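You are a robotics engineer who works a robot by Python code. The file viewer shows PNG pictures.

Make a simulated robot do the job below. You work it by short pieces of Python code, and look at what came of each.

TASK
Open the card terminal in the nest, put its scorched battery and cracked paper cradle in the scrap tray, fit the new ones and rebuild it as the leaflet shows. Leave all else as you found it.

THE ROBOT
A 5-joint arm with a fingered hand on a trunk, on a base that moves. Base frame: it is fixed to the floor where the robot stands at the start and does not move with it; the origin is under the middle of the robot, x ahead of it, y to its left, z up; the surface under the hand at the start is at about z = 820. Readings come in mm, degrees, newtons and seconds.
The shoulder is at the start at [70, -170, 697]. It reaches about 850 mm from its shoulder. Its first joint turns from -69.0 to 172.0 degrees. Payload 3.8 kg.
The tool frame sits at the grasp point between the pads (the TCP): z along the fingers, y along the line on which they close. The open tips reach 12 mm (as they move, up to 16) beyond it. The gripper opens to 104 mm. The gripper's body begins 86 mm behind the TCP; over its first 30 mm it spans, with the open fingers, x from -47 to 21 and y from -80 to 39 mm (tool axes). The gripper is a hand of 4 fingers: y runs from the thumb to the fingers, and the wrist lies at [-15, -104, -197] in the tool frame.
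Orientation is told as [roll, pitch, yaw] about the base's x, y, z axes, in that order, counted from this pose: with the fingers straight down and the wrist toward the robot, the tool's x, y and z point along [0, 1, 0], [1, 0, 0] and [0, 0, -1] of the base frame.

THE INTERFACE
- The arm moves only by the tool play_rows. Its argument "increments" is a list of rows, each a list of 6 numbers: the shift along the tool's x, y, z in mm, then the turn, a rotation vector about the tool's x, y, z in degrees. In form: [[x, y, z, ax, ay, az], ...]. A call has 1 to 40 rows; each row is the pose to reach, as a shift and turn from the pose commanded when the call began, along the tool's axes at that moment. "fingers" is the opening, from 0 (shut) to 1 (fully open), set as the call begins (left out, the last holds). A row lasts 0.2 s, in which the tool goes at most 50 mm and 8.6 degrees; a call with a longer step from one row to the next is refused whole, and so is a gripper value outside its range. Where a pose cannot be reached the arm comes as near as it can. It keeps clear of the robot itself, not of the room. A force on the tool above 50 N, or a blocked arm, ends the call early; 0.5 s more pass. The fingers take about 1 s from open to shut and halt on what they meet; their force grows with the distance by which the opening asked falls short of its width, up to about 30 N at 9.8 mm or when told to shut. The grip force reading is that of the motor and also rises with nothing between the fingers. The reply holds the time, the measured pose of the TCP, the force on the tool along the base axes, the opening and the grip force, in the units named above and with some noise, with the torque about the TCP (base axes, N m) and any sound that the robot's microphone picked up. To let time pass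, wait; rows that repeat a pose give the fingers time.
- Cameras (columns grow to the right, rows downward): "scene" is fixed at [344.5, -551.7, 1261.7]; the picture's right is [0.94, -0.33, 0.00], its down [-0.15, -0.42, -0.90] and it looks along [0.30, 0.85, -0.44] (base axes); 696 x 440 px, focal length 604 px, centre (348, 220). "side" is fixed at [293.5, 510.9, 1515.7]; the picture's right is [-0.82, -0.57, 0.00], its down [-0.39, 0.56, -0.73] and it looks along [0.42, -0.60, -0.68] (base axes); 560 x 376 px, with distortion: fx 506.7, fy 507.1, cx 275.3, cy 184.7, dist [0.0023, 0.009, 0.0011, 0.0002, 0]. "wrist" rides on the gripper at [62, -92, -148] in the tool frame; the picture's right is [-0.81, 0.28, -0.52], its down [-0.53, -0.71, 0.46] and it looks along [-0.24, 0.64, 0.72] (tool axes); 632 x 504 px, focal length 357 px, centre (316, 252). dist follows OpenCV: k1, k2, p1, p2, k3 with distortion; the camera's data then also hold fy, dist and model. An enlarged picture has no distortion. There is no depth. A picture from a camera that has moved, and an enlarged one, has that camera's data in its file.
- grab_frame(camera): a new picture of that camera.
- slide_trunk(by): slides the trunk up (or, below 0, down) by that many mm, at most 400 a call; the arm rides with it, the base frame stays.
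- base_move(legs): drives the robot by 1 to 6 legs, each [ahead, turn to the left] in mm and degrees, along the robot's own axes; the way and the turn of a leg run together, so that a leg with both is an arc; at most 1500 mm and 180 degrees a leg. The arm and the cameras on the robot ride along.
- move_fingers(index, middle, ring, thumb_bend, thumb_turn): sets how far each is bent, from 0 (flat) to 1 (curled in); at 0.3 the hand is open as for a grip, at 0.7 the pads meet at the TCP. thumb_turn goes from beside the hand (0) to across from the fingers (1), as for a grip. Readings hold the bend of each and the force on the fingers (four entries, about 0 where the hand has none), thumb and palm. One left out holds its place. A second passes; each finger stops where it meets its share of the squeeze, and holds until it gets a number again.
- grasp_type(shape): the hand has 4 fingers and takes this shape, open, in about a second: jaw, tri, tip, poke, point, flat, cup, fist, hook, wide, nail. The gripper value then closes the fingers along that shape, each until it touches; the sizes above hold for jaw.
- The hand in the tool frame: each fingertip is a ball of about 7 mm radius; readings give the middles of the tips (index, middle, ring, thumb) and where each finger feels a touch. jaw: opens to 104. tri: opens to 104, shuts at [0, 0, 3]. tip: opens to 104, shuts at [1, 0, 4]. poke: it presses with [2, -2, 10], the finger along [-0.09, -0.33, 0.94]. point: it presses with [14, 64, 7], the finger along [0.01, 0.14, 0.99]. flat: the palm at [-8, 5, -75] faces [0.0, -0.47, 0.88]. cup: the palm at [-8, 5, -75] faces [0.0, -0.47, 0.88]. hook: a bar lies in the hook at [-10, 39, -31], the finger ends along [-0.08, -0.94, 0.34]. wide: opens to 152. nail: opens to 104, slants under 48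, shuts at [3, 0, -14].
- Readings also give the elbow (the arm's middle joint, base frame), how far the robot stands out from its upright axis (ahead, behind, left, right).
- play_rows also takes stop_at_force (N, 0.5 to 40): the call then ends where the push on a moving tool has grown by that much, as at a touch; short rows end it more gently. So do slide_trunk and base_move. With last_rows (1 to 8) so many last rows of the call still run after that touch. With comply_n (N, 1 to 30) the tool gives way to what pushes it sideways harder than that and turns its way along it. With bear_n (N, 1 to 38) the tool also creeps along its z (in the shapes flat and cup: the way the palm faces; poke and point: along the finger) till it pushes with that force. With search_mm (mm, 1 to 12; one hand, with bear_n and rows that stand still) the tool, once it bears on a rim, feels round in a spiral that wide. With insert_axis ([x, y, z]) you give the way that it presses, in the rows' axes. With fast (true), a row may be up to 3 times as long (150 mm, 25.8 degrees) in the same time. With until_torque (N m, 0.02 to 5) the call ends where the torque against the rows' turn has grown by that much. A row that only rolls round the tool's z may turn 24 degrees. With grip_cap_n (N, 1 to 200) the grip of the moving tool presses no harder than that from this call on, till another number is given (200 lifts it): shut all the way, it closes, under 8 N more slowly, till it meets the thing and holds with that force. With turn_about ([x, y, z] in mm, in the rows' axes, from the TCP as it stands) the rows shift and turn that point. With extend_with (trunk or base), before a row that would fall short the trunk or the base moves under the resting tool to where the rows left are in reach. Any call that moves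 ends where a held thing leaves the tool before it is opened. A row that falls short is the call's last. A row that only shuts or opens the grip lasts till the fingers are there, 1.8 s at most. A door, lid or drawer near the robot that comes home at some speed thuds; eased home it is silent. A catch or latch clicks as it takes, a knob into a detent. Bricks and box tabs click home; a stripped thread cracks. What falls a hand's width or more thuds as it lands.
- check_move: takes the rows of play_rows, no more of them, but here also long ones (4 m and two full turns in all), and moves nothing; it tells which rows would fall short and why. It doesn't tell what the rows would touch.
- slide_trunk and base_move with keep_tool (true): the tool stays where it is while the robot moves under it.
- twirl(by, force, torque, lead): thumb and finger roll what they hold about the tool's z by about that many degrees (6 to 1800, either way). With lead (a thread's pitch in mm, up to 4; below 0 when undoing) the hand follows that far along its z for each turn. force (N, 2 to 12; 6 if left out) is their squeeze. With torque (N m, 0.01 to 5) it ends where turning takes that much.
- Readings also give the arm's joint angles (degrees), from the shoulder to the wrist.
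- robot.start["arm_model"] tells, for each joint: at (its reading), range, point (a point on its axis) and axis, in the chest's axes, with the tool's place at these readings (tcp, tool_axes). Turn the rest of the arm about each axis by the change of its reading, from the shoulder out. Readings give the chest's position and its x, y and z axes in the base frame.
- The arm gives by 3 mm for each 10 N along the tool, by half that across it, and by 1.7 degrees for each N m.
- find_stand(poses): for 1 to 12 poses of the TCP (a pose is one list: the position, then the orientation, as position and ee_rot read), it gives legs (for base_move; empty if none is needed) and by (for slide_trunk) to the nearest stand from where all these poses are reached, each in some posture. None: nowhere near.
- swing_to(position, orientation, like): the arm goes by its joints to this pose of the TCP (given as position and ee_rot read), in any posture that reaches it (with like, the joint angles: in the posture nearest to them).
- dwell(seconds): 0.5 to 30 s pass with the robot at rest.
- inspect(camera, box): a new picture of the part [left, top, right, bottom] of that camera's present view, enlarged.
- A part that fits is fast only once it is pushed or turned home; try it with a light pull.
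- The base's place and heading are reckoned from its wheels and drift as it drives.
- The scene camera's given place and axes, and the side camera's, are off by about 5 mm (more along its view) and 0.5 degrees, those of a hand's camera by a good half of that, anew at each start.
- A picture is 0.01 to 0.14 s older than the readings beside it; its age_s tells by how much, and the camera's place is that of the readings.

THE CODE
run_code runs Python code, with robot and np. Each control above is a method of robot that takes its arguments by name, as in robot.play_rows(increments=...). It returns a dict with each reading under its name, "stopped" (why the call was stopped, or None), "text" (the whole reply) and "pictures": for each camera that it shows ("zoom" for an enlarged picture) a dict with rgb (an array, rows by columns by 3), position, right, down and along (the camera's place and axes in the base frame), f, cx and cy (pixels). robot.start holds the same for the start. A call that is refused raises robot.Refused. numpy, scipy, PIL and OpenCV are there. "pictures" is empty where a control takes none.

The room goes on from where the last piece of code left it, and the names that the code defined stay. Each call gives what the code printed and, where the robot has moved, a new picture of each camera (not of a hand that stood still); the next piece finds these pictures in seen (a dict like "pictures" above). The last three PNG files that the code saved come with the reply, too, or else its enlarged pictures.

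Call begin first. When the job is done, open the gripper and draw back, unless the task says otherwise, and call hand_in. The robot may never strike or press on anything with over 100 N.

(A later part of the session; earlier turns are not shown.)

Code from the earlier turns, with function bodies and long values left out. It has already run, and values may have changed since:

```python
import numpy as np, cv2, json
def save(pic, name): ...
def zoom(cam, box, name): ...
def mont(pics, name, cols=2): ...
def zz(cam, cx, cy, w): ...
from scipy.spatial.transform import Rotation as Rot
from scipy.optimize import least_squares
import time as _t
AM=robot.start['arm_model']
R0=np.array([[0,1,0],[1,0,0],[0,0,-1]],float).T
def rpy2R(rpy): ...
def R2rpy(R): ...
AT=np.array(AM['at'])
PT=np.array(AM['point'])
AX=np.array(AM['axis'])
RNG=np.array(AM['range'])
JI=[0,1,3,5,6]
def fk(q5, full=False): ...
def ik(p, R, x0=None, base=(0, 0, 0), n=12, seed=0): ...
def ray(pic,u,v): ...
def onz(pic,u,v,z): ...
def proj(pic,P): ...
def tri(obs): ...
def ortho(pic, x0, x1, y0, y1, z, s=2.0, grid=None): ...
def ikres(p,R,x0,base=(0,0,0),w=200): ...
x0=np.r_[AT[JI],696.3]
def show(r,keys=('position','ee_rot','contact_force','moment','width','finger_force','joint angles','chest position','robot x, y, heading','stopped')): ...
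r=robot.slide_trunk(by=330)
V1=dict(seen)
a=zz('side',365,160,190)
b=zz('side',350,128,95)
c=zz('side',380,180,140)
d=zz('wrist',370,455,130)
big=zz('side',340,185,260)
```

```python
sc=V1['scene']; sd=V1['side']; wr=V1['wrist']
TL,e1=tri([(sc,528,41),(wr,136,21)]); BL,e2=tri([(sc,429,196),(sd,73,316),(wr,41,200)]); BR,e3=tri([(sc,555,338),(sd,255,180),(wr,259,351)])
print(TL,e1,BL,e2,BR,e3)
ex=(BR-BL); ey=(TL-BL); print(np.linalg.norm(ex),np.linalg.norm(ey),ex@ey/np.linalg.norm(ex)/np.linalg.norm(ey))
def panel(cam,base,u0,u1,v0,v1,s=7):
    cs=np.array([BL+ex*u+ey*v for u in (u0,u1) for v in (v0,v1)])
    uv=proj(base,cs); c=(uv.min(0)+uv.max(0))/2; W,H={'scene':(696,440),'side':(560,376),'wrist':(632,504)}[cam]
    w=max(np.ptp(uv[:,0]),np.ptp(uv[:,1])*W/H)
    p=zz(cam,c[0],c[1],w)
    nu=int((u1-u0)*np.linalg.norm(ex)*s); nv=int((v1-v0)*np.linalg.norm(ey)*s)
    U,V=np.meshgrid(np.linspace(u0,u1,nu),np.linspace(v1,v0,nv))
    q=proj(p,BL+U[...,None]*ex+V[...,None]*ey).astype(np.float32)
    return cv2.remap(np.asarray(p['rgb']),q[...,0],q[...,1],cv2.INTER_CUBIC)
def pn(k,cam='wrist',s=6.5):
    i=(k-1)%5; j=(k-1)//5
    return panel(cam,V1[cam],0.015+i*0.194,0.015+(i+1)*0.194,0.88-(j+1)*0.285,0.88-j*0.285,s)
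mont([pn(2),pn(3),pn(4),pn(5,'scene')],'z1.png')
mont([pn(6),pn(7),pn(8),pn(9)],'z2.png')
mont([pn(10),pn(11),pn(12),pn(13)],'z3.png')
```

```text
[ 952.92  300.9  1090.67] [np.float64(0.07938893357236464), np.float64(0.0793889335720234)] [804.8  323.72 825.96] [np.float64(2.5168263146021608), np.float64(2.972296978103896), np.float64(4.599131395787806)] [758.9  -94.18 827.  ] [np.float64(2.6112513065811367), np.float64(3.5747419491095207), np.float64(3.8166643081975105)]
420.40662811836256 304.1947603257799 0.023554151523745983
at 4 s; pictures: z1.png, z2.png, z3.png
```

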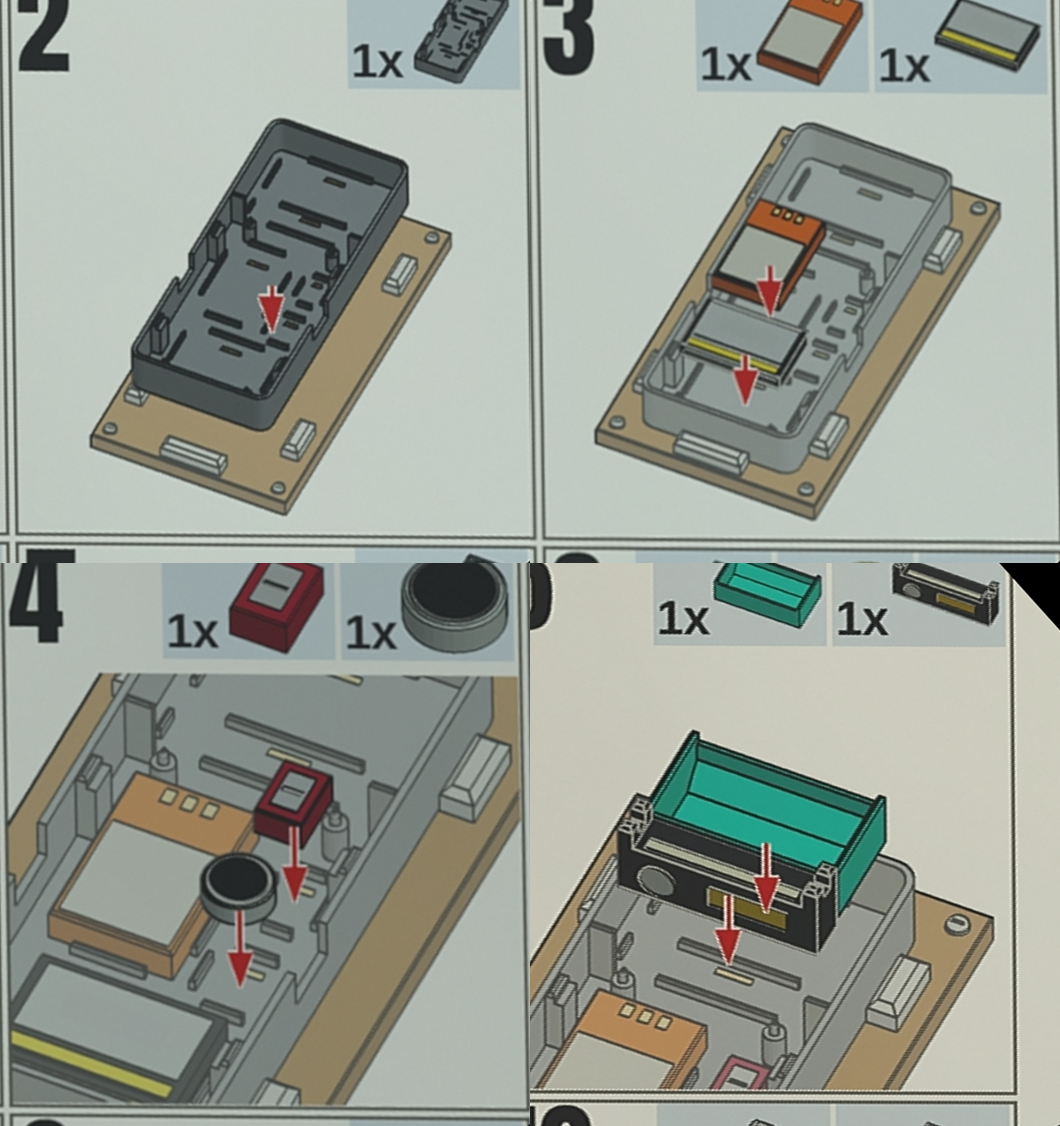

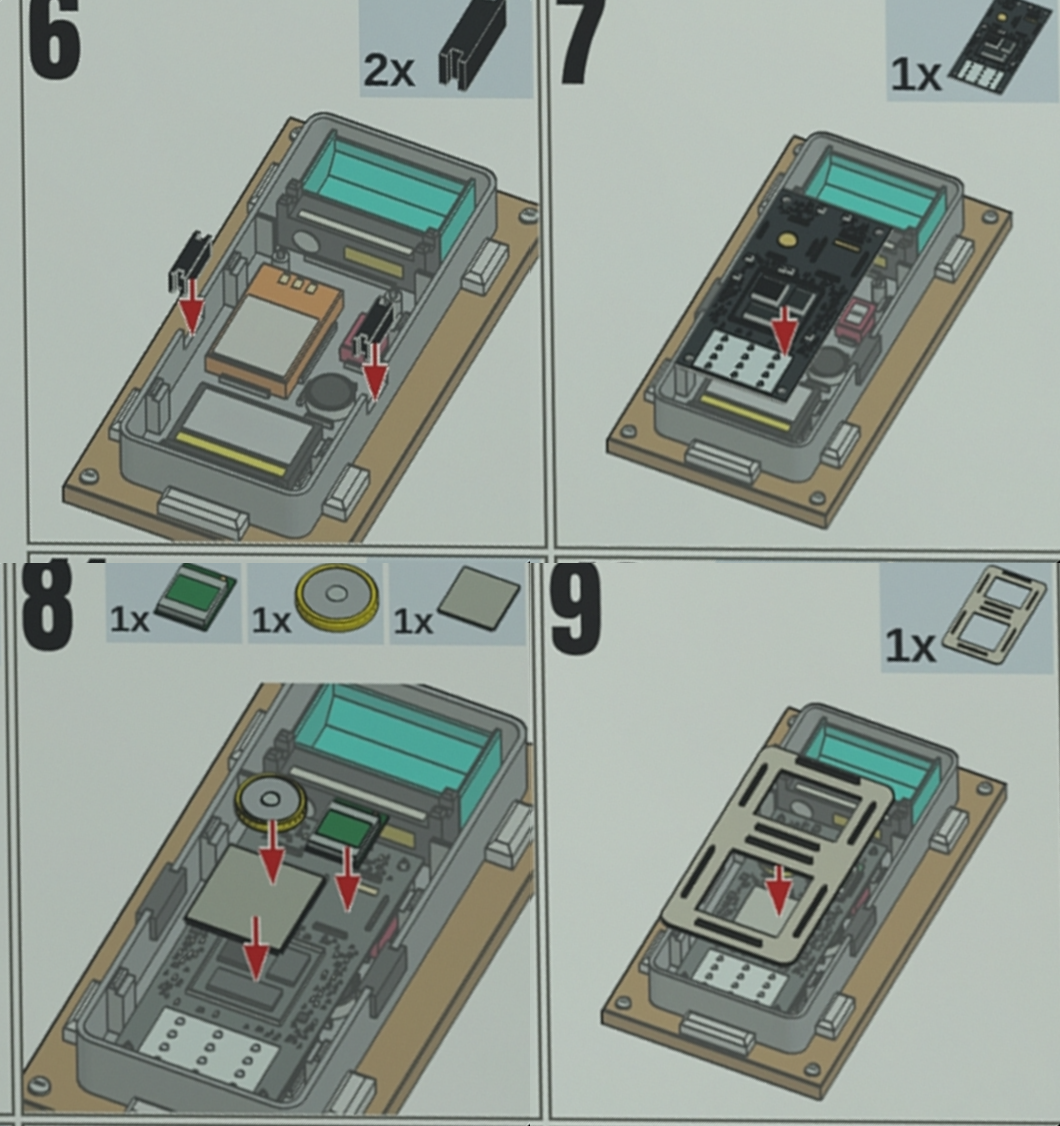

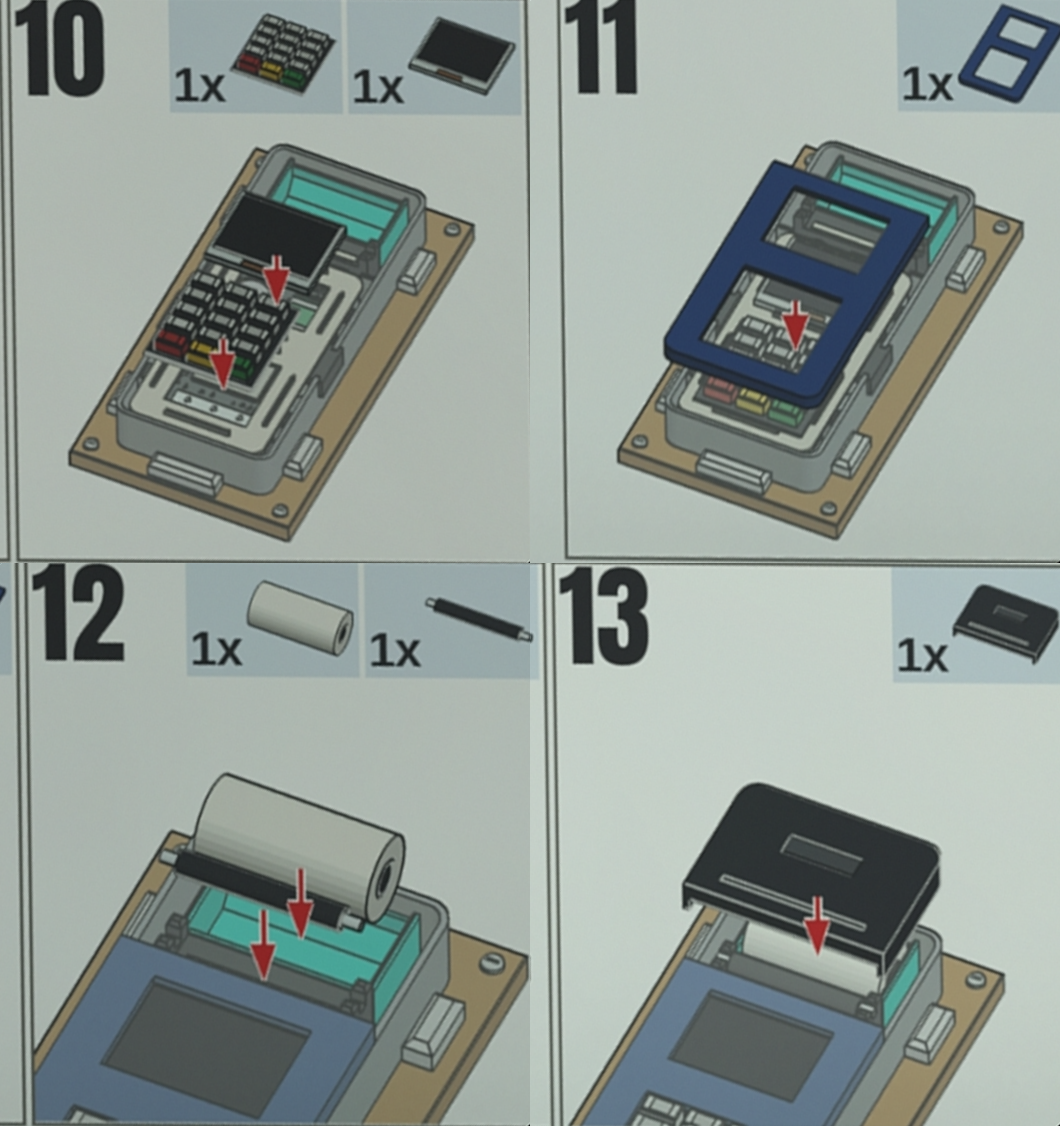

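```python
S_=PT[1].copy(); a2_0=AX[1]/np.linalg.norm(AX[1]); n_0=AX[3]/np.linalg.norm(AX[3]); u_0=np.cross(n_0,a2_0)
if u_0[0]<0: u_0=-u_0
EL=np.array([(PT[3]-S_)@u_0,-(PT[3]-S_)@a2_0]); FW=np.array([(PT[5]-PT[3])@u_0,-(PT[5]-PT[3])@a2_0]); L2=np.linalg.norm(FW)
A4=AT[3]-np.degrees(np.arctan2(FW[1],FW[0]))
WT=R0.T@(PT[5]-np.array(AM['tcp'])); A7T=R0.T@(AX[6]/np.linalg.norm(AX[6]))
print(EL,FW,L2,A4,WT,A7T)
def wrap(a): return (a+180)%360-180
def aik(p,R,base=(0,0,0),hs=np.arange(547,1488,4.0)):
    Rb=Rot.from_euler('z',base[2],degrees=True).as_matrix()
    p=Rb.T@(np.array(p,float)-np.array([base[0],base[1],0])); R=Rb.T@R
    W=p+R@WT; a7=R@A7T; out=[]
    def ev(h,s1,s2):
        D=W-S_-np.outer(h,[0,0,1.]); n=np.cross(D,a7); n=s1*n/np.linalg.norm(n,axis=1,keepdims=True)
        c=-n[:,1]; s=s2*np.sqrt(np.maximum(1e-12,1-c*c)); e=np.stack([-n[:,0]/s,0*s,-n[:,2]/s],1)
        u=c[:,None]*e-s[:,None]*np.array([0,1.,0]); a2=np.stack([e[:,2],0*s,-e[:,0]],1)
        f=np.stack([(D*u).sum(1),-(D*a2).sum(1)],1)-EL
        return np.linalg.norm(f,axis=1)-L2,(c,s,e,u,a2,f,n)
    for s1 in (1,-1):
        for s2 in (1,-1):
            g,_=ev(hs,s1,s2)
            for i in np.nonzero(g[:-1]*g[1:]<0)[0]:
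                hh=np.linspace(hs[i],hs[i+1],21); gg,_=ev(hh,s1,s2); k=np.nonzero(gg[:-1]*gg[1:]<=0)[0]
                if len(k)==0: continue
                k=k[0]; h=hh[k]-gg[k]*(hh[k+1]-hh[k])/(gg[k+1]-gg[k])
                g0,(c,s,e,u,a2,f,n)=ev(np.array([h]),s1,s2)
                if abs(g0[0])>1: continue
                q1=np.degrees(np.arctan2(e[0,0],-e[0,2])); q2=np.degrees(np.arctan2(s[0],c[0]))
                q4=np.degrees(np.arctan2(f[0,1],f[0,0]))+A4
                q6=wrap(np.degrees(np.arctan2(-a7@a2[0],a7@u[0]))-q4)
                xt=R[:,0]; m=-n[0]
                q7=np.degrees(np.arctan2(np.cross(m,xt)@a7,m@xt))
                q=np.array([q1,q2,q4,q6,q7])
                if (q>=RNG[JI,0]).all() and (q<=RNG[JI,1]).all(): out.append(np.r_[q,h])
    return out
print(aik([620,-20,880],rpy2R([0,0,0])))
print(aik([620,-40,880],rpy2R([0,0,84]),(225,150,15)))
print(aik([620,-40,880],rpy2R([0,0,-6]),(0,150,0)))
def ranges(v,step):
    if not len(v): return '-'
    v=sorted(set(v)); o=[]; s=v[0]; pr=v[0]
    for a in v[1:]:
        if a-pr>step*1.01: o.append((s,pr)); s=a
        pr=a
    o.append((s,pr)); return ','.join('%d..%d'%t for t in o)
for y in [100,0,-100,-170,-250,-350,-450,-550,-650,-750]:
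    line=[]
    for x in [100,200,300,400,500,550,600,650,700,750]:
        ok=[yw for yw in range(-180,180,5) if aik([x,y,870],rpy2R([0,0,yw]))]
        line.append('%d:%s'%(x,ranges(ok,5)))
    print(y,' | '.join(line))
```

```text
[339.47  29.65] [278.78  59.45] 285.0445048615572 5.972141528839385 [ -15.  -104.4 -197.3] [0.  0.6 0.8]
[array([ 127.  ,  -12.48,   13.26, -103.26,   12.48,  659.07])]
[array([ 11.63, 145.77,  85.86,  91.26, 113.72, 699.21]), array([ -57.7 ,  113.52,  116.62,   11.16,   54.51, 1276.78])]
[array([  25.34,    3.68,   87.44,  -75.95,    5.53, 1288.22])]
100 100:- | 200:- | 300:- | 400:- | 500:- | 550:35..35 | 600:35..40 | 650:10..15,35..35 | 700:10..30 | 750:-
0 100:140..140 | 200:145..145 | 300:155..155 | 400:25..25,170..175 | 500:-180..-175,25..40 | 550:-5..-5,25..35 | 600:0..0,20..30 | 650:0..25 | 700:5..20 | 750:10..15
-100 100:-145..-145,-5..-5 | 200:0..0 | 300:10..10 | 400:10..15 | 500:10..10 | 550:10..10 | 600:0..0,10..10 | 650:0..0 | 700:5..5 | 750:5..5
-170 100:50..85 | 200:0..0,60..125 | 300:65..110 | 400:40..50 | 500:- | 550:- | 600:0..0 | 650:0..0 | 700:- | 750:-
-250 100:5..10,60..150 | 200:0..35,65..135 | 300:-15..-10,20..120 | 400:-175..-175,-25..-15,-5..120 | 500:-20..-15,15..45 | 550:-20..-15 | 600:-15..-15,0..0 | 650:-15..-15,-5..0 | 700:-10..-5 | 750:-10..-5
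-350 100:-145..-125,10..20 | 200:-150..-150,-5..35 | 300:-70..85 | 400:-170..-170,-60..-30,-20..115 | 500:-180..-180,-50..-30,-15..70 | 550:-40..-30,-10..45 | 600:-35..-25,-5..25 | 650:-30..-5 | 700:-25..-5 | 750:-20..-15
-450 100:-120..-95,5..25 | 200:-125..-70,-15..40 | 300:-140..65 | 400:-175..-155,-95..-45,-30..100 | 500:-75..-45,-20..70 | 550:-60..-40,-15..40 | 600:-50..-40,-25..20 | 650:-45..5 | 700:-35..-15 | 750:-
-550 100:-95..-90,-10..30 | 200:-85..-65,-30..45 | 300:-120..-75,-45..65 | 400:-180..-65,-35..90,175..175 | 500:-90..-55,-25..45 | 550:-75..25 | 600:-65..5 | 650:-50..-10 | 700:- | 750:-
-650 100:-75..-75,-40..40 | 200:-60..50 | 300:-170..-115,-45..75,150..150 | 400:-140..-75,-35..40 | 500:-90..10 | 550:-75..-10 | 600:-60..-35 | 650:- | 700:- | 750:-
-750 100:-70..15,155..155 | 200:-180..-175,-55..15,175..175 | 300:-150..-120,-105..5 | 400:-115..-10 | 500:-75..-50 | 550:- | 600:- | 650:- | 700:- | 750:-
at 4 s; pictures: none, as the robot has not moved
```

```python
np.set_printoptions(precision=1,suppress=True,linewidth=180)
def jac(x):
    J=np.zeros((6,6)); p0,Ra=fk(x[:5])
    for i in range(5):
        d=x[:5].copy(); d[i]+=1e-3; p,R=fk(d)
        J[:3,i]=(p-p0)/1e-3; J[3:,i]=np.degrees(Rot.from_matrix(R@Ra.T).as_rotvec())/1e-3
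    J[2,5]=1
    return J
def desc(x):
    Ji=np.linalg.inv(jac(x)); pts=fk(x[:5],True)[2]
    return '%s dh/dxy %s dh/drpy %s dq/dmm %.2f elbow %s'%(x,Ji[5,:2],Ji[5,3:],np.abs(Ji[:5,:2]).max(),pts[2]+[0,0,x[5]])
for p in [(400,-350),(500,-350),(400,-450),(500,-450),(400,-550),(500,-550),(400,-650)]:
    for yw in (-90,-20,0,70,90):
        for s in aik([*p,870],rpy2R([0,0,yw])): print(p,yw,desc(s))
for i in range(4):
    r=robot.dwell(seconds=0.5); show(r)
```

```text
(400, -350) -20 [ -63.5  126.1  126.1  -50.8  143.2 1262.9] dh/dxy [ 0.2 -0.1] dh/drpy [-1.6  7.2 -2.7] dq/dmm 0.31 elbow [ 262.1 -443.9 1325.6]
(400, -350) 0 [ -53.   109.6  123.5  -33.5  109.6 1250.7] dh/dxy [-0.5 -0.5] dh/drpy [1.  2.4 0.4] dq/dmm 0.29 elbow [ 178.9 -489.2 1295.8]
(400, -350) 70 [ -4.9 144.   65.8  98.3 103.3 701.7] dh/dxy [1.1 0.5] dh/drpy [5.5 2.6 3. ] dq/dmm 0.34 elbow [ 122.9 -369.   972.9]
(400, -350) 70 [ -53.9  118.3   99.5   30.5   59.6 1231.2] dh/dxy [-1.1 -0.3] dh/drpy [-3.2 -1.1 -0.9] dq/dmm 0.19 elbow [ 217.4 -468.5 1302.1]
(400, -350) 90 [-10.2 142.6  69.  102.9  83.8 751. ] dh/dxy [1.3 0.7] dh/drpy [6.3 3.2 1.8] dq/dmm 0.35 elbow [ 146.8 -375.8 1011.2]
(400, -350) 90 [ -56.9  126.    93.5   44.6   47.3 1217.4] dh/dxy [-1.3 -0.3] dh/drpy [-4.4 -2.  -0.4] dq/dmm 0.20 elbow [ 253.1 -444.2 1301.8]
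(500, -350) 0 [ -53.   132.3  111.2  -21.2  132.3 1203.3] dh/dxy [-0.5 -0.2] dh/drpy [-2.8  4.6 -2.2] dq/dmm 0.18 elbow [ 270.4 -420.4 1317.4]
(500, -350) 70 [-25.4 138.2  78.3  69.8  89.2 909.3] dh/dxy [6.7 1.5] dh/drpy [22.8 12.1 11.2] dq/dmm 0.83 elbow [ 205.3 -395.6 1125.5]
(500, -350) 70 [ -34.9  133.5   85.5   55.8   81.1 1023.7] dh/dxy [-6.7 -1.3] dh/drpy [-21.1 -10.4  -9. ] dq/dmm 0.81 elbow [ 228.1 -415.6 1198.5]
(400, -450) -90 [   1.    37.   105.4 -106.3   89.4 1295.2] dh/dxy [-1.4 -1.7] dh/drpy [18.1 -4.7  3.1] dq/dmm 0.40 elbow [ 104.6 -373.8 1024.8]
(400, -450) -20 [ -58.3  106.7  110.   -32.4  123.2 1287. ] dh/dxy [-0.4 -0.2] dh/drpy [ 0.8  2.9 -0.3] dq/dmm 0.29 elbow [ 168.4 -494.7 1313.1]
(400, -450) 0 [ -53.    99.1  104.1  -14.1   99.1 1287.7] dh/dxy [-0.7 -0.2] dh/drpy [0.2 0.5 0. ] dq/dmm 0.23 elbow [ 130.9 -504.7 1296.6]
(400, -450) 70 [ -57.6  114.3   79.4   49.    54.4 1230. ] dh/dxy [-1.1  0.3] dh/drpy [-4.6 -1.3 -1.1] dq/dmm 0.21 elbow [ 203.6 -479.  1279.9]
(400, -450) 90 [ -62.4  121.6   72.7   62.2   41.  1215.8] dh/dxy [-1.3  0.3] dh/drpy [-5.9 -2.  -0.2] dq/dmm 0.22 elbow [ 241.4 -458.6 1272.1]
(500, -450) -20 [ -64.6  129.4   96.9  -22.3  146.6 1260.5] dh/dxy [-0.2  0.2] dh/drpy [-3.2  6.1 -3.6] dq/dmm 0.18 elbow [ 277.3 -431.9 1326.1]
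(500, -450) 0 [ -53.   120.    95.6   -5.6  120.  1215.9] dh/dxy [-0.8  0. ] dh/drpy [-2.   2.9 -1.5] dq/dmm 0.18 elbow [ 223.4 -463.5 1294.5]
(500, -450) 70 [-35.4 133.2  54.9  86.   80.7 914.9] dh/dxy [ 8. -2.] dh/drpy [32.5 13.8 12.2] dq/dmm 1.04 elbow [ 228.9 -416.8 1087.4]
(500, -450) 70 [ -41.6  129.2   62.9   73.9   74.5 1011.5] dh/dxy [-8.1  1.9] dh/drpy [-31.7 -12.4 -10.7] dq/dmm 0.97 elbow [ 234.5 -432.6 1152.4]
(400, -550) -90 [   4.2   37.1   71.4  -74.8   87.5 1410.4] dh/dxy [-1.  -0.7] dh/drpy [14.2 -3.4  2.2] dq/dmm 0.36 elbow [ 119.5 -374.2 1142.6]
(400, -550) -20 [ -56.9  100.5   90.8  -12.9  116.9 1293.7] dh/dxy [-0.6  0.1] dh/drpy [-0.1  1.2 -0.4] dq/dmm 0.23 elbow [ 138.  -503.3 1302.7]
(400, -550) 0 [ -53.    97.2   84.     6.    97.2 1283.5] dh/dxy [-0.8  0.3] dh/drpy [-1.3  0.  -0.8] dq/dmm 0.21 elbow [ 121.9 -506.3 1285.6]
(400, -550) 70 [ -58.1  113.6   54.6   73.6   53.6 1161.9] dh/dxy [-1.6  1.3] dh/drpy [-8.4 -2.4 -2. ] dq/dmm 0.32 elbow [ 201.2 -480.5 1208.8]
(400, -550) 90 [ -64.   120.2   45.    89.1   39.  1131.8] dh/dxy [-2.2  1.8] dh/drpy [-11.5  -4.1  -0.8] dq/dmm 0.40 elbow [ 236.4 -463.  1180. ]
(500, -550) -90 [  26.4   40.1   77.7  -98.5   73.3 1227.3] dh/dxy [-4.7 -1.6] dh/drpy [ 31.6 -21.6  13.3] dq/dmm 0.56 elbow [ 212.2 -388.1 1008.1]
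(500, -550) -20 [ -61.7  120.    80.8   -4.5  136.9 1237.2] dh/dxy [-0.6  0.3] dh/drpy [-2.3  3.9 -2.5] dq/dmm 0.20 elbow [ 233.3 -463.6 1291.7]
(500, -550) 0 [ -53.   114.9   76.2   13.8  114.9 1194.9] dh/dxy [-1.   0.5] dh/drpy [-3.1  1.7 -2.1] dq/dmm 0.22 elbow [ 201.8 -477.5 1257.2]
(500, -550) 0 [ 127.    39.8   18.1 -108.1  -39.8  709.8] dh/dxy [ 0.8 -1. ] dh/drpy [2.3 5.4 1.4] dq/dmm 0.25 elbow [ 260.5 -386.7  890.7]
(400, -650) -90 [  22.    39.1   31.6  -49.    76.4 1439.3] dh/dxy [-1.   0.3] dh/drpy [ 7.  -4.5  2.7] dq/dmm 0.44 elbow [ 196.  -383.6 1206.2]
(400, -650) -20 [ -56.9  100.5   69.5    8.5  117.  1259.3] dh/dxy [-0.7  0.6] dh/drpy [-1.8  0.7 -1.3] dq/dmm 0.24 elbow [ 138.2 -503.3 1268.4]
(400, -650) 0 [ -53.    99.6   61.1   28.9   99.6 1227. ] dh/dxy [-1.   0.9] dh/drpy [-3.7 -0.2 -2.1] dq/dmm 0.26 elbow [ 133.2 -504.2 1237.7]
(400, -650) 0 [ 127.    53.8   21.6 -111.6  -53.8  764.1] dh/dxy [ 0.5 -1.4] dh/drpy [3.9 4.8 2.2] dq/dmm 0.23 elbow [ 212.2 -443.4  908.5]
position [598.6, 5.6, 1259.0] | ee_rot [0.0, -0.1, -0.1] | contact_force [1.0, 0.6, 1.2] | moment [0.04, -0.01, 0.0] | width 103.4 | finger_force 0.0 | joint [127.2, -14.9, 0.0, 17.6, 0.0, -107.8, 14.9] | chest [0.1, -1.5, 1025.1] | robot [2.3, -0.9, 0.1] | stopped None
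position [598.6, 5.5, 1259.1] | ee_rot [0.0, -0.1, -0.1] | contact_force [0.2, -0.4, 0.5] | moment [-0.03, -0.01, -0.01] | width 103.4 | finger_force 0.1 | joint [127.2, -14.9, 0.0, 17.7, 0.0, -107.8, 14.9] | chest [0.1, -1.5, 1025.1] | robot [2.3, -0.9, 0.1] | stopped None
position [598.6, 5.4, 1259.1] | ee_rot [0.0, -0.1, -0.1] | contact_force [0.6, -0.2, -0.4] | moment [0.01, -0.02, 0.01] | width 103.4 | finger_force 0.1 | joint [127.2, -14.9, 0.0, 17.7, 0.0, -107.8, 14.9] | chest [0.1, -1.5, 1025.1] | robot [2.3, -0.9, 0.1] | stopped None
position [598.6, 5.4, 1259.1] | ee_rot [0.0, -0.1, -0.1] | contact_force [0.2, 0.1, 0.7] | moment [0.0, 0.0, 0.02] | width 103.4 | finger_force 0.0 | joint [127.2, -14.9, 0.0, 17.7, 0.0, -107.8, 14.9] | chest [0.1, -1.5, 1025.1] | robot [2.3, -0.9, 0.1] | stopped None
at 6 s; pictures: scene, wrist, side
```

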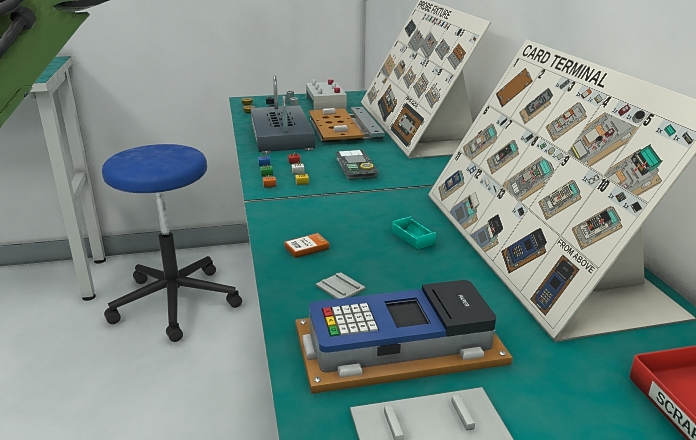

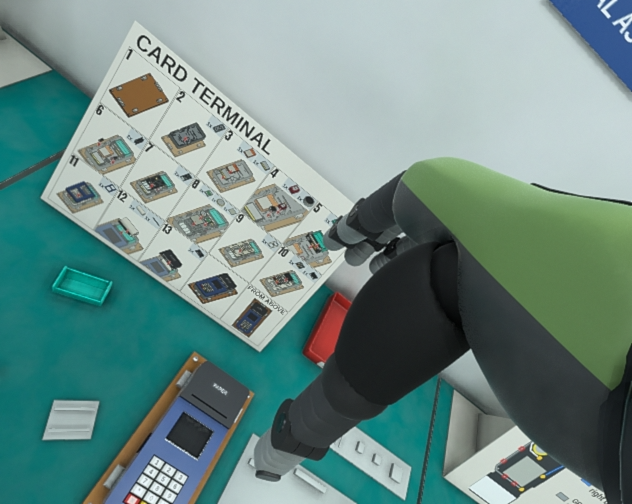

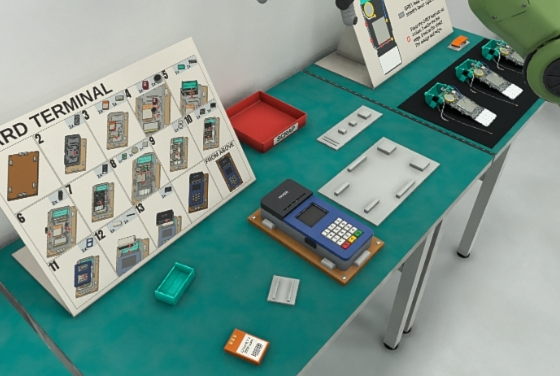

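```python
HS=np.arange(1000,1488,8.0)
def fam(p,R,base):
    s=[x for x in aik(p,R,base,HS) if x[0]<-20 and x[1]>50]
    if not s: return None
    return max(s,key=lambda x:x[5])
def margin(x):
    return min((x[:5]-RNG[JI,0]).min(),(RNG[JI,1]-x[:5]).min())
poses={'lidL':(665,-52,870,-6.5),'keyL':(530,-36,860,-6.5),'covT':(560,-40,860,83.5),'batT':(600,-35,840,83.5),
'boardT':(565,-165,835,83.5),'frameT':(555,-245,835,83.5),'frameL':(555,-245,835,-6.5),'dispL':(585,-340,835,-6.5),'keyrL':(505,-335,835,-6.5),
'roll':(565,97,840,20),'ncradle':(720,187,835,13),'nbatL':(552,212,830,4),'nbatT':(552,212,830,94),'scrapL':(830,-250,850,-6.5),'parkL':(690,-190,835,-6.5),'park2':(650,90,835,-6.5),'park3T':(570,140,835,83.5)}
t=_t.time(); res=[]
for th in (-6.5,5,15,25,35):
    for bx in (0,60,120,180,240):
        for by in range(100,560,60):
            base=(bx,by,th); ok={}
            for k,v in poses.items():
                s=fam(v[:3],rpy2R([0,0,v[3]]),base)
                if s is not None and margin(s)>1.5: ok[k]=s
                elif k in('lidL','keyL','covT','batT'): break
            else: res.append((len(ok),base,[k for k in poses if k not in ok]))
print(_t.time()-t)
res.sort(key=lambda a:-a[0])
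for a in res[:30]: print(a)
```

```text
0.4578104019165039
(13, (60, 280, 25), ['ncradle', 'nbatL', 'scrapL', 'park2'])
(12, (60, 340, 15), ['frameT', 'ncradle', 'nbatL', 'scrapL', 'park2'])
(12, (60, 340, 25), ['frameT', 'dispL', 'nbatL', 'scrapL', 'park2'])
(11, (240, 400, -6.5), ['boardT', 'frameT', 'ncradle', 'nbatL', 'nbatT', 'scrapL'])
(11, (120, 280, 5), ['ncradle', 'nbatL', 'nbatT', 'scrapL', 'park2', 'park3T'])
(11, (120, 340, 5), ['frameT', 'ncradle', 'nbatL', 'nbatT', 'scrapL', 'park2'])
(11, (120, 460, 5), ['boardT', 'frameT', 'dispL', 'keyrL', 'scrapL', 'parkL'])
(11, (180, 340, 5), ['boardT', 'frameT', 'ncradle', 'nbatL', 'nbatT', 'scrapL'])
(11, (60, 400, 15), ['boardT', 'frameT', 'dispL', 'keyrL', 'scrapL', 'park2'])
(11, (120, 340, 15), ['boardT', 'frameT', 'ncradle', 'nbatL', 'scrapL', 'park2'])
(11, (0, 340, 25), ['boardT', 'frameT', 'dispL', 'nbatL', 'scrapL', 'park2'])
(10, (180, 340, -6.5), ['frameT', 'ncradle', 'nbatL', 'nbatT', 'scrapL', 'park2', 'park3T'])
(10, (120, 400, 5), ['boardT', 'frameT', 'dispL', 'ncradle', 'nbatL', 'nbatT', 'scrapL'])
(10, (120, 280, 15), ['boardT', 'frameT', 'ncradle', 'nbatL', 'nbatT', 'scrapL', 'park2'])
(10, (0, 340, 35), ['boardT', 'frameT', 'dispL', 'keyrL', 'nbatL', 'scrapL', 'park2'])
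(9, (180, 400, -6.5), ['frameT', 'dispL', 'ncradle', 'nbatL', 'nbatT', 'scrapL', 'park2', 'park3T'])
(9, (180, 280, 5), ['boardT', 'frameT', 'roll', 'ncradle', 'nbatL', 'nbatT', 'park2', 'park3T'])
(8, (180, 460, -6.5), ['boardT', 'frameT', 'dispL', 'keyrL', 'ncradle', 'nbatL', 'nbatT', 'scrapL', 'parkL'])
(8, (240, 340, -6.5), ['boardT', 'frameT', 'roll', 'ncradle', 'nbatL', 'nbatT', 'scrapL', 'park2', 'park3T'])
at 6 s; pictures: none, as the robot has not moved
```

```python
print('stool',onz(sc,172,300,30), 'casters',[onz(sc,*uv,0) for uv in [(112,323),(175,341),(235,306)]],'left table leg',onz(sc,88,298,0))
print('bench legs',onz(sd,390,348,0),onz(sd,463,257,0))
res=[]
for th in (15,19,23,27,31):
    for bx in range(20,180,20):
        for by in range(220,400,20):
            base=(bx,by,th); ok={}
            for k,v in poses.items():
                s=fam(v[:3],rpy2R([0,0,v[3]]),base)
                if s is not None and margin(s)>0.5: ok[k]=s
                elif k in('lidL','keyL','covT','batT','boardT'): break
            else:
                m=min(margin(ok[k]) for k in ('lidL','keyL','covT','batT','boardT'))
                c=max(np.abs(np.linalg.inv(jac(ok[k]))[5,:2]).max() for k in ('lidL','keyL','covT','batT'))
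                res.append((len(ok),round(m,1),round(c,1),base,[k for k in poses if k not in ok]))
res.sort(key=lambda a:(-a[0],-a[1]))
for a in res[:22]: print(a)
for k,v in poses.items():
    s=fam(v[:3],rpy2R([0,0,v[3]]),(60,280,25)); print(k, None if s is None else desc(s))
```

```text
stool [ 352.1 1403.9   30. ] casters [array([ 140.9, 1372.6,    0. ]), array([ 340.9, 1194.2,    0. ]), array([ 567.2, 1334.3,    0. ])] left table leg [  56.1 1569.8    0. ]
bench legs [ 469.3 -403.5    0. ] [ 403.5 -909.3    0. ]
(15, np.float64(0.5), np.float64(1.1), (120, 360, 15), ['frameT', 'scrapL'])
(14, np.float64(2.5), np.float64(1.1), (100, 380, 15), ['frameT', 'dispL', 'scrapL'])
(14, np.float64(2.2), np.float64(1.1), (100, 360, 15), ['frameT', 'scrapL', 'park2'])
(14, np.float64(1.2), np.float64(1.8), (60, 280, 27), ['nbatL', 'scrapL', 'park2'])
(14, np.float64(0.9), np.float64(1.1), (100, 380, 19), ['frameT', 'dispL', 'scrapL'])
(14, np.float64(0.8), np.float64(1.0), (120, 380, 15), ['frameT', 'dispL', 'scrapL'])
(14, np.float64(0.8), np.float64(1.2), (100, 360, 19), ['frameT', 'scrapL', 'park2'])
(13, np.float64(4.1), np.float64(1.2), (60, 340, 19), ['frameT', 'nbatL', 'scrapL', 'park2'])
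(13, np.float64(2.8), np.float64(1.1), (40, 320, 23), ['frameT', 'nbatL', 'scrapL', 'park2'])
(13, np.float64(2.8), np.float64(1.2), (40, 320, 27), ['frameT', 'nbatL', 'scrapL', 'park2'])
(13, np.float64(2.7), np.float64(1.0), (80, 360, 19), ['frameT', 'dispL', 'scrapL', 'park2'])
(13, np.float64(2.7), np.float64(1.1), (60, 340, 23), ['frameT', 'nbatL', 'scrapL', 'park2'])
(13, np.float64(2.6), np.float64(1.2), (40, 300, 27), ['frameT', 'nbatL', 'scrapL', 'park2'])
(13, np.float64(2.3), np.float64(1.1), (60, 320, 23), ['frameT', 'nbatL', 'scrapL', 'park2'])
(13, np.float64(2.2), np.float64(1.0), (80, 340, 19), ['frameT', 'nbatL', 'scrapL', 'park2'])
(13, np.float64(2.2), np.float64(1.1), (60, 300, 23), ['frameT', 'nbatL', 'scrapL', 'park2'])
(13, np.float64(2.2), np.float64(1.3), (20, 300, 31), ['frameT', 'nbatL', 'scrapL', 'park2'])
(13, np.float64(2.1), np.float64(1.0), (80, 300, 19), ['ncradle', 'nbatL', 'scrapL', 'park2'])
(13, np.float64(2.1), np.float64(1.1), (60, 280, 23), ['ncradle', 'nbatL', 'scrapL', 'park2'])
(13, np.float64(1.9), np.float64(1.1), (40, 300, 23), ['frameT', 'nbatL', 'scrapL', 'park2'])
(13, np.float64(1.7), np.float64(1.8), (40, 300, 31), ['frameT', 'nbatL', 'scrapL', 'park2'])
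(13, np.float64(1.6), np.float64(1.2), (40, 280, 27), ['frameT', 'nbatL', 'scrapL', 'park2'])
lidL [ -63.5  108.1   91.2  -20.5  135.2 1297.5] dh/dxy [-0.4  0.1] dh/drpy [-0.1  3.2 -1.3] dq/dmm 0.24 elbow [ 177.8 -492.1 1318.3]
keyL [ -51.1   72.1  106.4  -35.7   97.2 1354.1] dh/dxy [-1.4 -0.2] dh/drpy [-1.  -7.8  1.7] dq/dmm 0.53 elbow [   7.3 -492.5 1265.6]
covT [ -62.4  100.1   76.3   45.1   49.3 1285.7] dh/dxy [-0.7  0.4] dh/drpy [-3.5 -0.8 -1.1] dq/dmm 0.22 elbow [ 136.7 -503.7 1287.3]
batT [ -59.7  104.4   72.    50.    54.4 1230.1] dh/dxy [-0.9  0.5] dh/drpy [-4.3 -1.  -1.3] dq/dmm 0.23 elbow [ 158.  -498.2 1247.5]
boardT [ -64.3   97.1   48.9   72.2   45.7 1204.5] dh/dxy [-0.7  1.3] dh/drpy [-6.3 -1.1 -1.8] dq/dmm 0.31 elbow [ 120.5 -506.4 1196. ]
frameT [ -63.8   97.8   18.2  103.    46.6 1075.8] dh/dxy [-1.7  7.5] dh/drpy [-27.9  -4.4  -8. ] dq/dmm 1.36 elbow [ 124.5 -505.8 1069.6]
frameL [ -51.8   74.    63.4    7.5   99.2 1328.4] dh/dxy [-0.6  0.8] dh/drpy [-2.9 -2.7 -0.6] dq/dmm 0.20 elbow [  14.7 -495.8 1247.4]
dispL [ -54.8   82.6   39.4   32.1  108.3 1227.6] dh/dxy [-0.5  1.6] dh/drpy [-5.2 -0.8 -2.3] dq/dmm 0.32 elbow [  51.4 -506.2 1178.4]
keyrL [ -50.3   69.9   42.4   28.    94.9 1310.1] dh/dxy [-0.3  1.3] dh/drpy [-4.7 -1.5 -1.8] dq/dmm 0.22 elbow [  -0.8 -488.3 1212.9]
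roll [ -53.7  101.2  120.8  -33.9  105.2 1244.4] dh/dxy [-0.6 -0.5] dh/drpy [1.5 1.3 0.7] dq/dmm 0.32 elbow [ 140.6 -502.5 1259.6]
ncradle [ -64.3  145.8   97.5  -20.4  156.1 1196.6] dh/dxy [-0.2  0.3] dh/drpy [-8.1  7.3 -6.8] dq/dmm 0.21 elbow [ 335.7 -360.5 1291.8]
nbatL None
nbatT [ -44.   127.1  113.3   21.5   72.5 1126.2] dh/dxy [-1.5 -1. ] dh/drpy [-2.8 -1.8 -1.4] dq/dmm 0.22 elbow [ 233.6 -440.2 1253.2]
scrapL None
parkL [ -60.5   99.6   64.6    6.8  126.2 1229.7] dh/dxy [-0.6  0.7] dh/drpy [-1.7  0.9 -1.3] dq/dmm 0.25 elbow [ 134.1 -504.2 1232. ]
park2 None
park3T [ -52.2  115.2  104.3   20.2   67.2 1200.7] dh/dxy [-1.  -0.3] dh/drpy [-2.4 -0.7 -0.8] dq/dmm 0.19 elbow [ 202.3 -476.7 1266. ]
at 6 s; pictures: none, as the robot has not moved
```

```python
r=robot.slide_trunk(by=-200); show(r)
bx,by,bt=r['robot x, y, heading']
tx,ty,tt=100,340,17
a=np.degrees(np.arctan2(ty-by,tx-bx)); d=np.hypot(tx-bx,ty-by)
r=robot.base_move(legs=[[0,float(a-bt)],[float(d),0],[0,float(tt-a)]]); print(r['text'])
```

```text
position [598.6, 3.1, 1061.3] | ee_rot [0.1, 0.3, 0.1] | contact_force [0.4, 0.4, 0.1] | moment [-0.04, 0.06, 0.0] | width 103.4 | finger_force 0.1 | joint [126.1, -14.8, 0.0, 19.5, 0.0, -108.9, 14.8] | chest [0.3, -0.6, 828.9] | robot [2.3, -0.9, 0.1] | stopped None
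time: 17.2
position: [673.0, 523.9, 1060.8]
ee_rot: [0.0, -0.1, 17.0]
contact_force: [-0.7, -1.3, -0.6]
moment: [-0.02, 0.02, 0.0]
width: 103.4
finger_force: 0.1
shape: jaw
bend: [0.3, 0.3, 0.3, 0.3, 0.97]
finger forces: [0.1, 0.0, 0.1, 0.0, 0.0, 0.1]
fingertips: [[6.2, 58.2, 3.1], [-10.8, 58.8, 4.2], [-28.2, 58.7, 0.2], [0.3, -58.7, 1.4]]
joint angles: [127.2, -14.8, 0.0, 17.6, 0.0, -107.8, 14.8]
elbow: [425.3, 356.9, 1045.0]
trunk travel left (down, up): [-278.0, 662.0]
robot x, y, heading: [103.7, 342.3, 17.3]
stands out: [674.0, 272.0, 309.0, 309.0]
chest position: [101.9, 344.3, 826.2]
chest axes: [[0.956, 0.2935, 0.0], [-0.2935, 0.956, 0.0001], [0.0001, -0.0001, 1.0]]
at 17 s; pictures: scene, wrist, side
```

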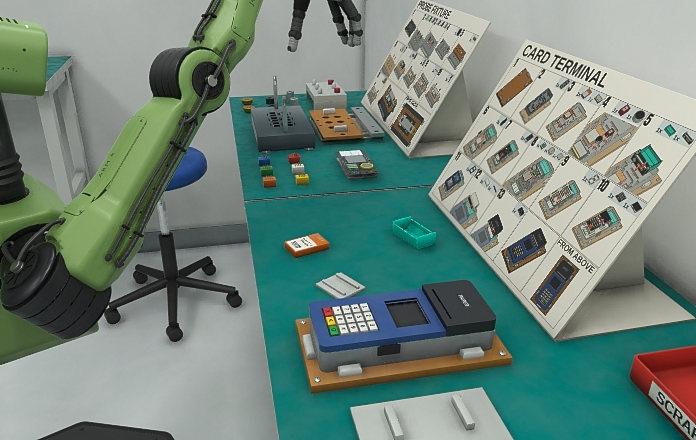

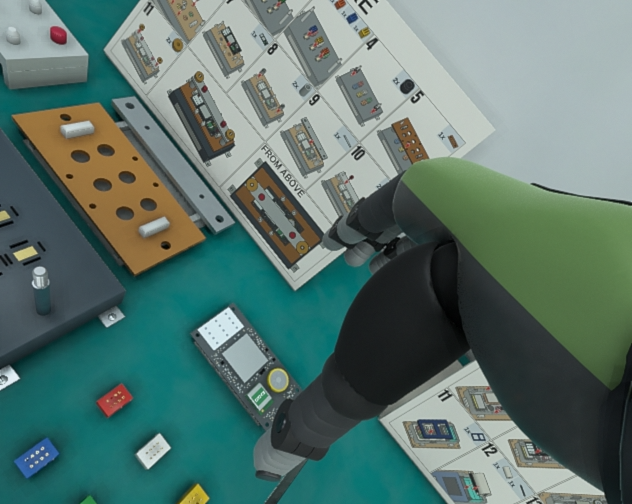

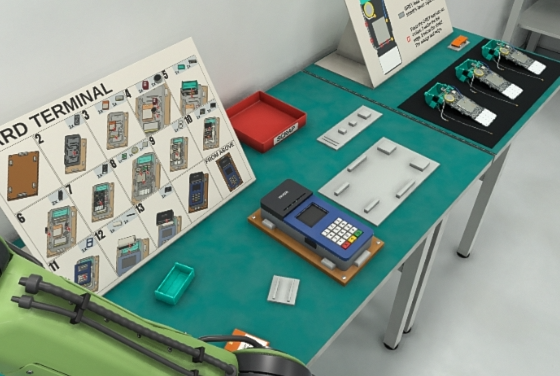

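```python
V2=dict(seen)
p=zz('wrist',250,370,150); mont([ortho(p,540,700,430,600,823,5,10)],'z1.png',1)
LAST=r
def basep(r=None):
    r=r or LAST
    c=r['chest position']; ax=np.array(r['chest axes'])
    return (c[0],c[1],np.degrees(np.arctan2(ax[0,1],ax[0,0])))
def q5(r=None): return np.array((r or LAST)['joint angles'])[JI]
def q7(q): return [float(q[0]),float(q[1]),0.,float(q[2]),0.,float(q[3]),float(q[4])]
def wfk(q,h,base=None):
    b=base or basep(); Rb=Rot.from_euler('z',b[2],degrees=True).as_matrix()
    p,R,pts=fk(q,True); o=np.array([b[0],b[1],h])
    return Rb@p+o,Rb@R,[Rb@a+o for a in pts]
print(wfk(q5(),826.2)[0],r['position'])
goal=fam([600,-40,1000],rpy2R([0,0,-6.5]),basep()); print(goal)
qa=q5(); qb=goal[:5]
for t in np.linspace(0,1,11):
    p,R,pts=wfk(qa+(qb-qa)*t,1350); print('%.1f'%t,p,R2rpy(R),'elbow',pts[2],'wrist',pts[3])
```

```text
[ 672.7  523.1 1060. ] [673.0, 523.9, 1060.8]
[ -56.3   93.8  100.5  -24.5  113.2 1446.5]
0.0 [ 672.7  523.1 1583.8] [-0. -0. 17.] elbow [ 425.9  357.2 1572.2] wrist [ 577.2  478.3 1781.1]
0.1 [ 806.   459.1 1470.3] [12.7  3.7  1.2] elbow [ 509.   316.3 1487.6] wrist [ 715.4  399.  1665.9]
0.2 [ 895.8  356.8 1324.5] [ 18.5   7.9 -17. ] elbow [ 552.5  262.5 1382.7] wrist [ 798.6  306.4 1519.6]
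0.3 [ 926.9  223.1 1177.7] [ 18.1   8.4 -35.4] elbow [ 551.8  196.6 1279.2] wrist [ 820.6  205.9 1373.8]
0.4 [ 903.6   76.2 1064.1] [ 15.3   2.8 -50.4] elbow [ 512.9  122.8 1198.1] wrist [ 791.6  107.  1255.4]
0.5 [ 849.2  -58.1 1004.5] [ 12.8  -7.4 -58.7] elbow [ 450.2   47.9 1154. ] wrist [ 732.9   20.8 1178.6]
0.6 [ 793.5 -153.4  994.3] [ 10.4 -18.6 -58.5] elbow [ 383.2  -20.2 1152. ] wrist [ 667.2  -43.  1142.3]
0.7 [ 754.9 -193.2 1005.4] [  6.1 -26.6 -49.6] elbow [ 330.8  -74.1 1186.3] wrist [ 610.8  -78.9 1132.8]
0.8 [ 728.1 -176.3 1002.6] [  0.3 -26.9 -34.3] elbow [ 306.6 -108.1 1242. ] wrist [ 568.4  -86.9 1131.2]
0.9 [ 686.7 -117.4  965.5] [ -2.6 -17.6 -18.6] elbow [ 315.4 -119.9 1299.2] wrist [ 533.9  -72.1 1122.4]
1.0 [600.1 -40.1 903.6] [-0.  -0.  -6.5] elbow [ 351.8 -110.6 1338.1] wrist [ 494.6  -43.1 1100.8]
at 17 s; pictures: z1.png
```

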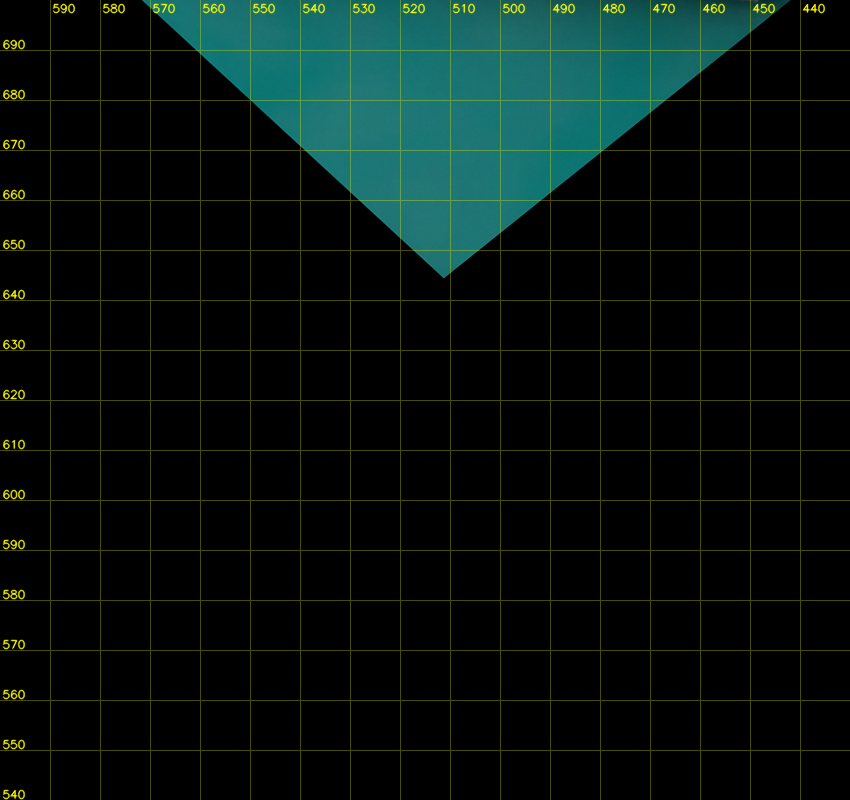

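```python
p=zz('wrist',250,370,170); c=onz(p,316,252,823); print(c)
mont([ortho(p,c[0]-85,c[0]+85,c[1]-60,c[1]+60,823,5,10)],'z1.png',1)
def path(t): return qa+(qb-qa)*t+np.array([0,8,42,-10,0])*np.sin(np.pi*t)
for t in np.linspace(0,1,11):
    p,R,pts=wfk(path(t),1440); print('%.1f'%t,path(t),p,R2rpy(R),'elbow',pts[2],'wrist',pts[3])
```

```text
[736. 493. 823.]
0.0 [ 127.2  -14.8   17.6 -107.8   14.8] [ 672.7  523.1 1673.8] [-0. -0. 17.] elbow [ 425.9  357.2 1662.2] wrist [ 577.2  478.3 1871.1]
0.1 [ 108.8   -1.5   38.9 -102.6   24.6] [ 803.1  429.4 1627.6] [16.8 -5.3 -1. ] elbow [ 513.9  302.5 1577.8] wrist [ 680.7  360.2 1801.6]
0.2 [ 90.5  11.6  58.9 -97.   34.5] [ 883.5  298.4 1550.5] [ 27.1  -8.8 -21.8] elbow [ 556.2  234.9 1472.7] wrist [ 725.5  250.6 1701.5]
0.3 [ 72.1  24.3  76.5 -90.9  44.3] [ 901.7  169.3 1473.5] [ 31.5 -14.6 -39.4] elbow [ 549.8  158.5 1373.5] wrist [ 719.   169.6 1602.6]
0.4 [ 53.8  36.3  90.7 -84.   54.1] [ 879.3   74.9 1415.2] [ 32.3 -23.5 -49.8] elbow [ 505.4   80.8 1302.4] wrist [ 686.4  120.2 1519. ]
0.5 [ 35.4  47.5 101.1 -76.1  64. ] [ 845.9   25.2 1368.5] [ 29.8 -32.9 -50.9] elbow [ 442.2    9.5 1270.6] wrist [ 648.4   92.4 1449.1]
0.6 [ 17.1  58.  107.3 -67.3  73.8] [ 815.5    8.5 1315.1] [ 22.8 -38.6 -42.9] elbow [ 380.7  -48.6 1276.9] wrist [ 613.8   72.7 1387.4]
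0.7 [ -1.3  67.7 109.6 -57.6  83.7] [ 784.6    4.9 1244.2] [ 13.2 -37.5 -29.8] elbow [ 336.4  -89.6 1310.9] wrist [ 583.4   51.4 1330.3]
0.8 [-19.6  76.8 108.6 -47.   93.5] [ 742.6   -1.7 1158.8] [  5.6 -29.4 -18.1] elbow [ 317.4 -112.6 1357.3] wrist [ 554.6   23.9 1277.3]
0.9 [-38.   85.5 105.2 -35.9 103.3] [ 681.7  -17.8 1070.9] [  1.6 -16.3 -10.6] elbow [ 324.4 -118.7 1400.7] wrist [ 525.2   -9.3 1230.5]
1.0 [-56.3  93.8 100.5 -24.5 113.2] [600.1 -40.1 993.6] [-0.  -0.  -6.5] elbow [ 351.8 -110.6 1428.1] wrist [ 494.6  -43.1 1190.8]
at 17 s; pictures: z1.png
```

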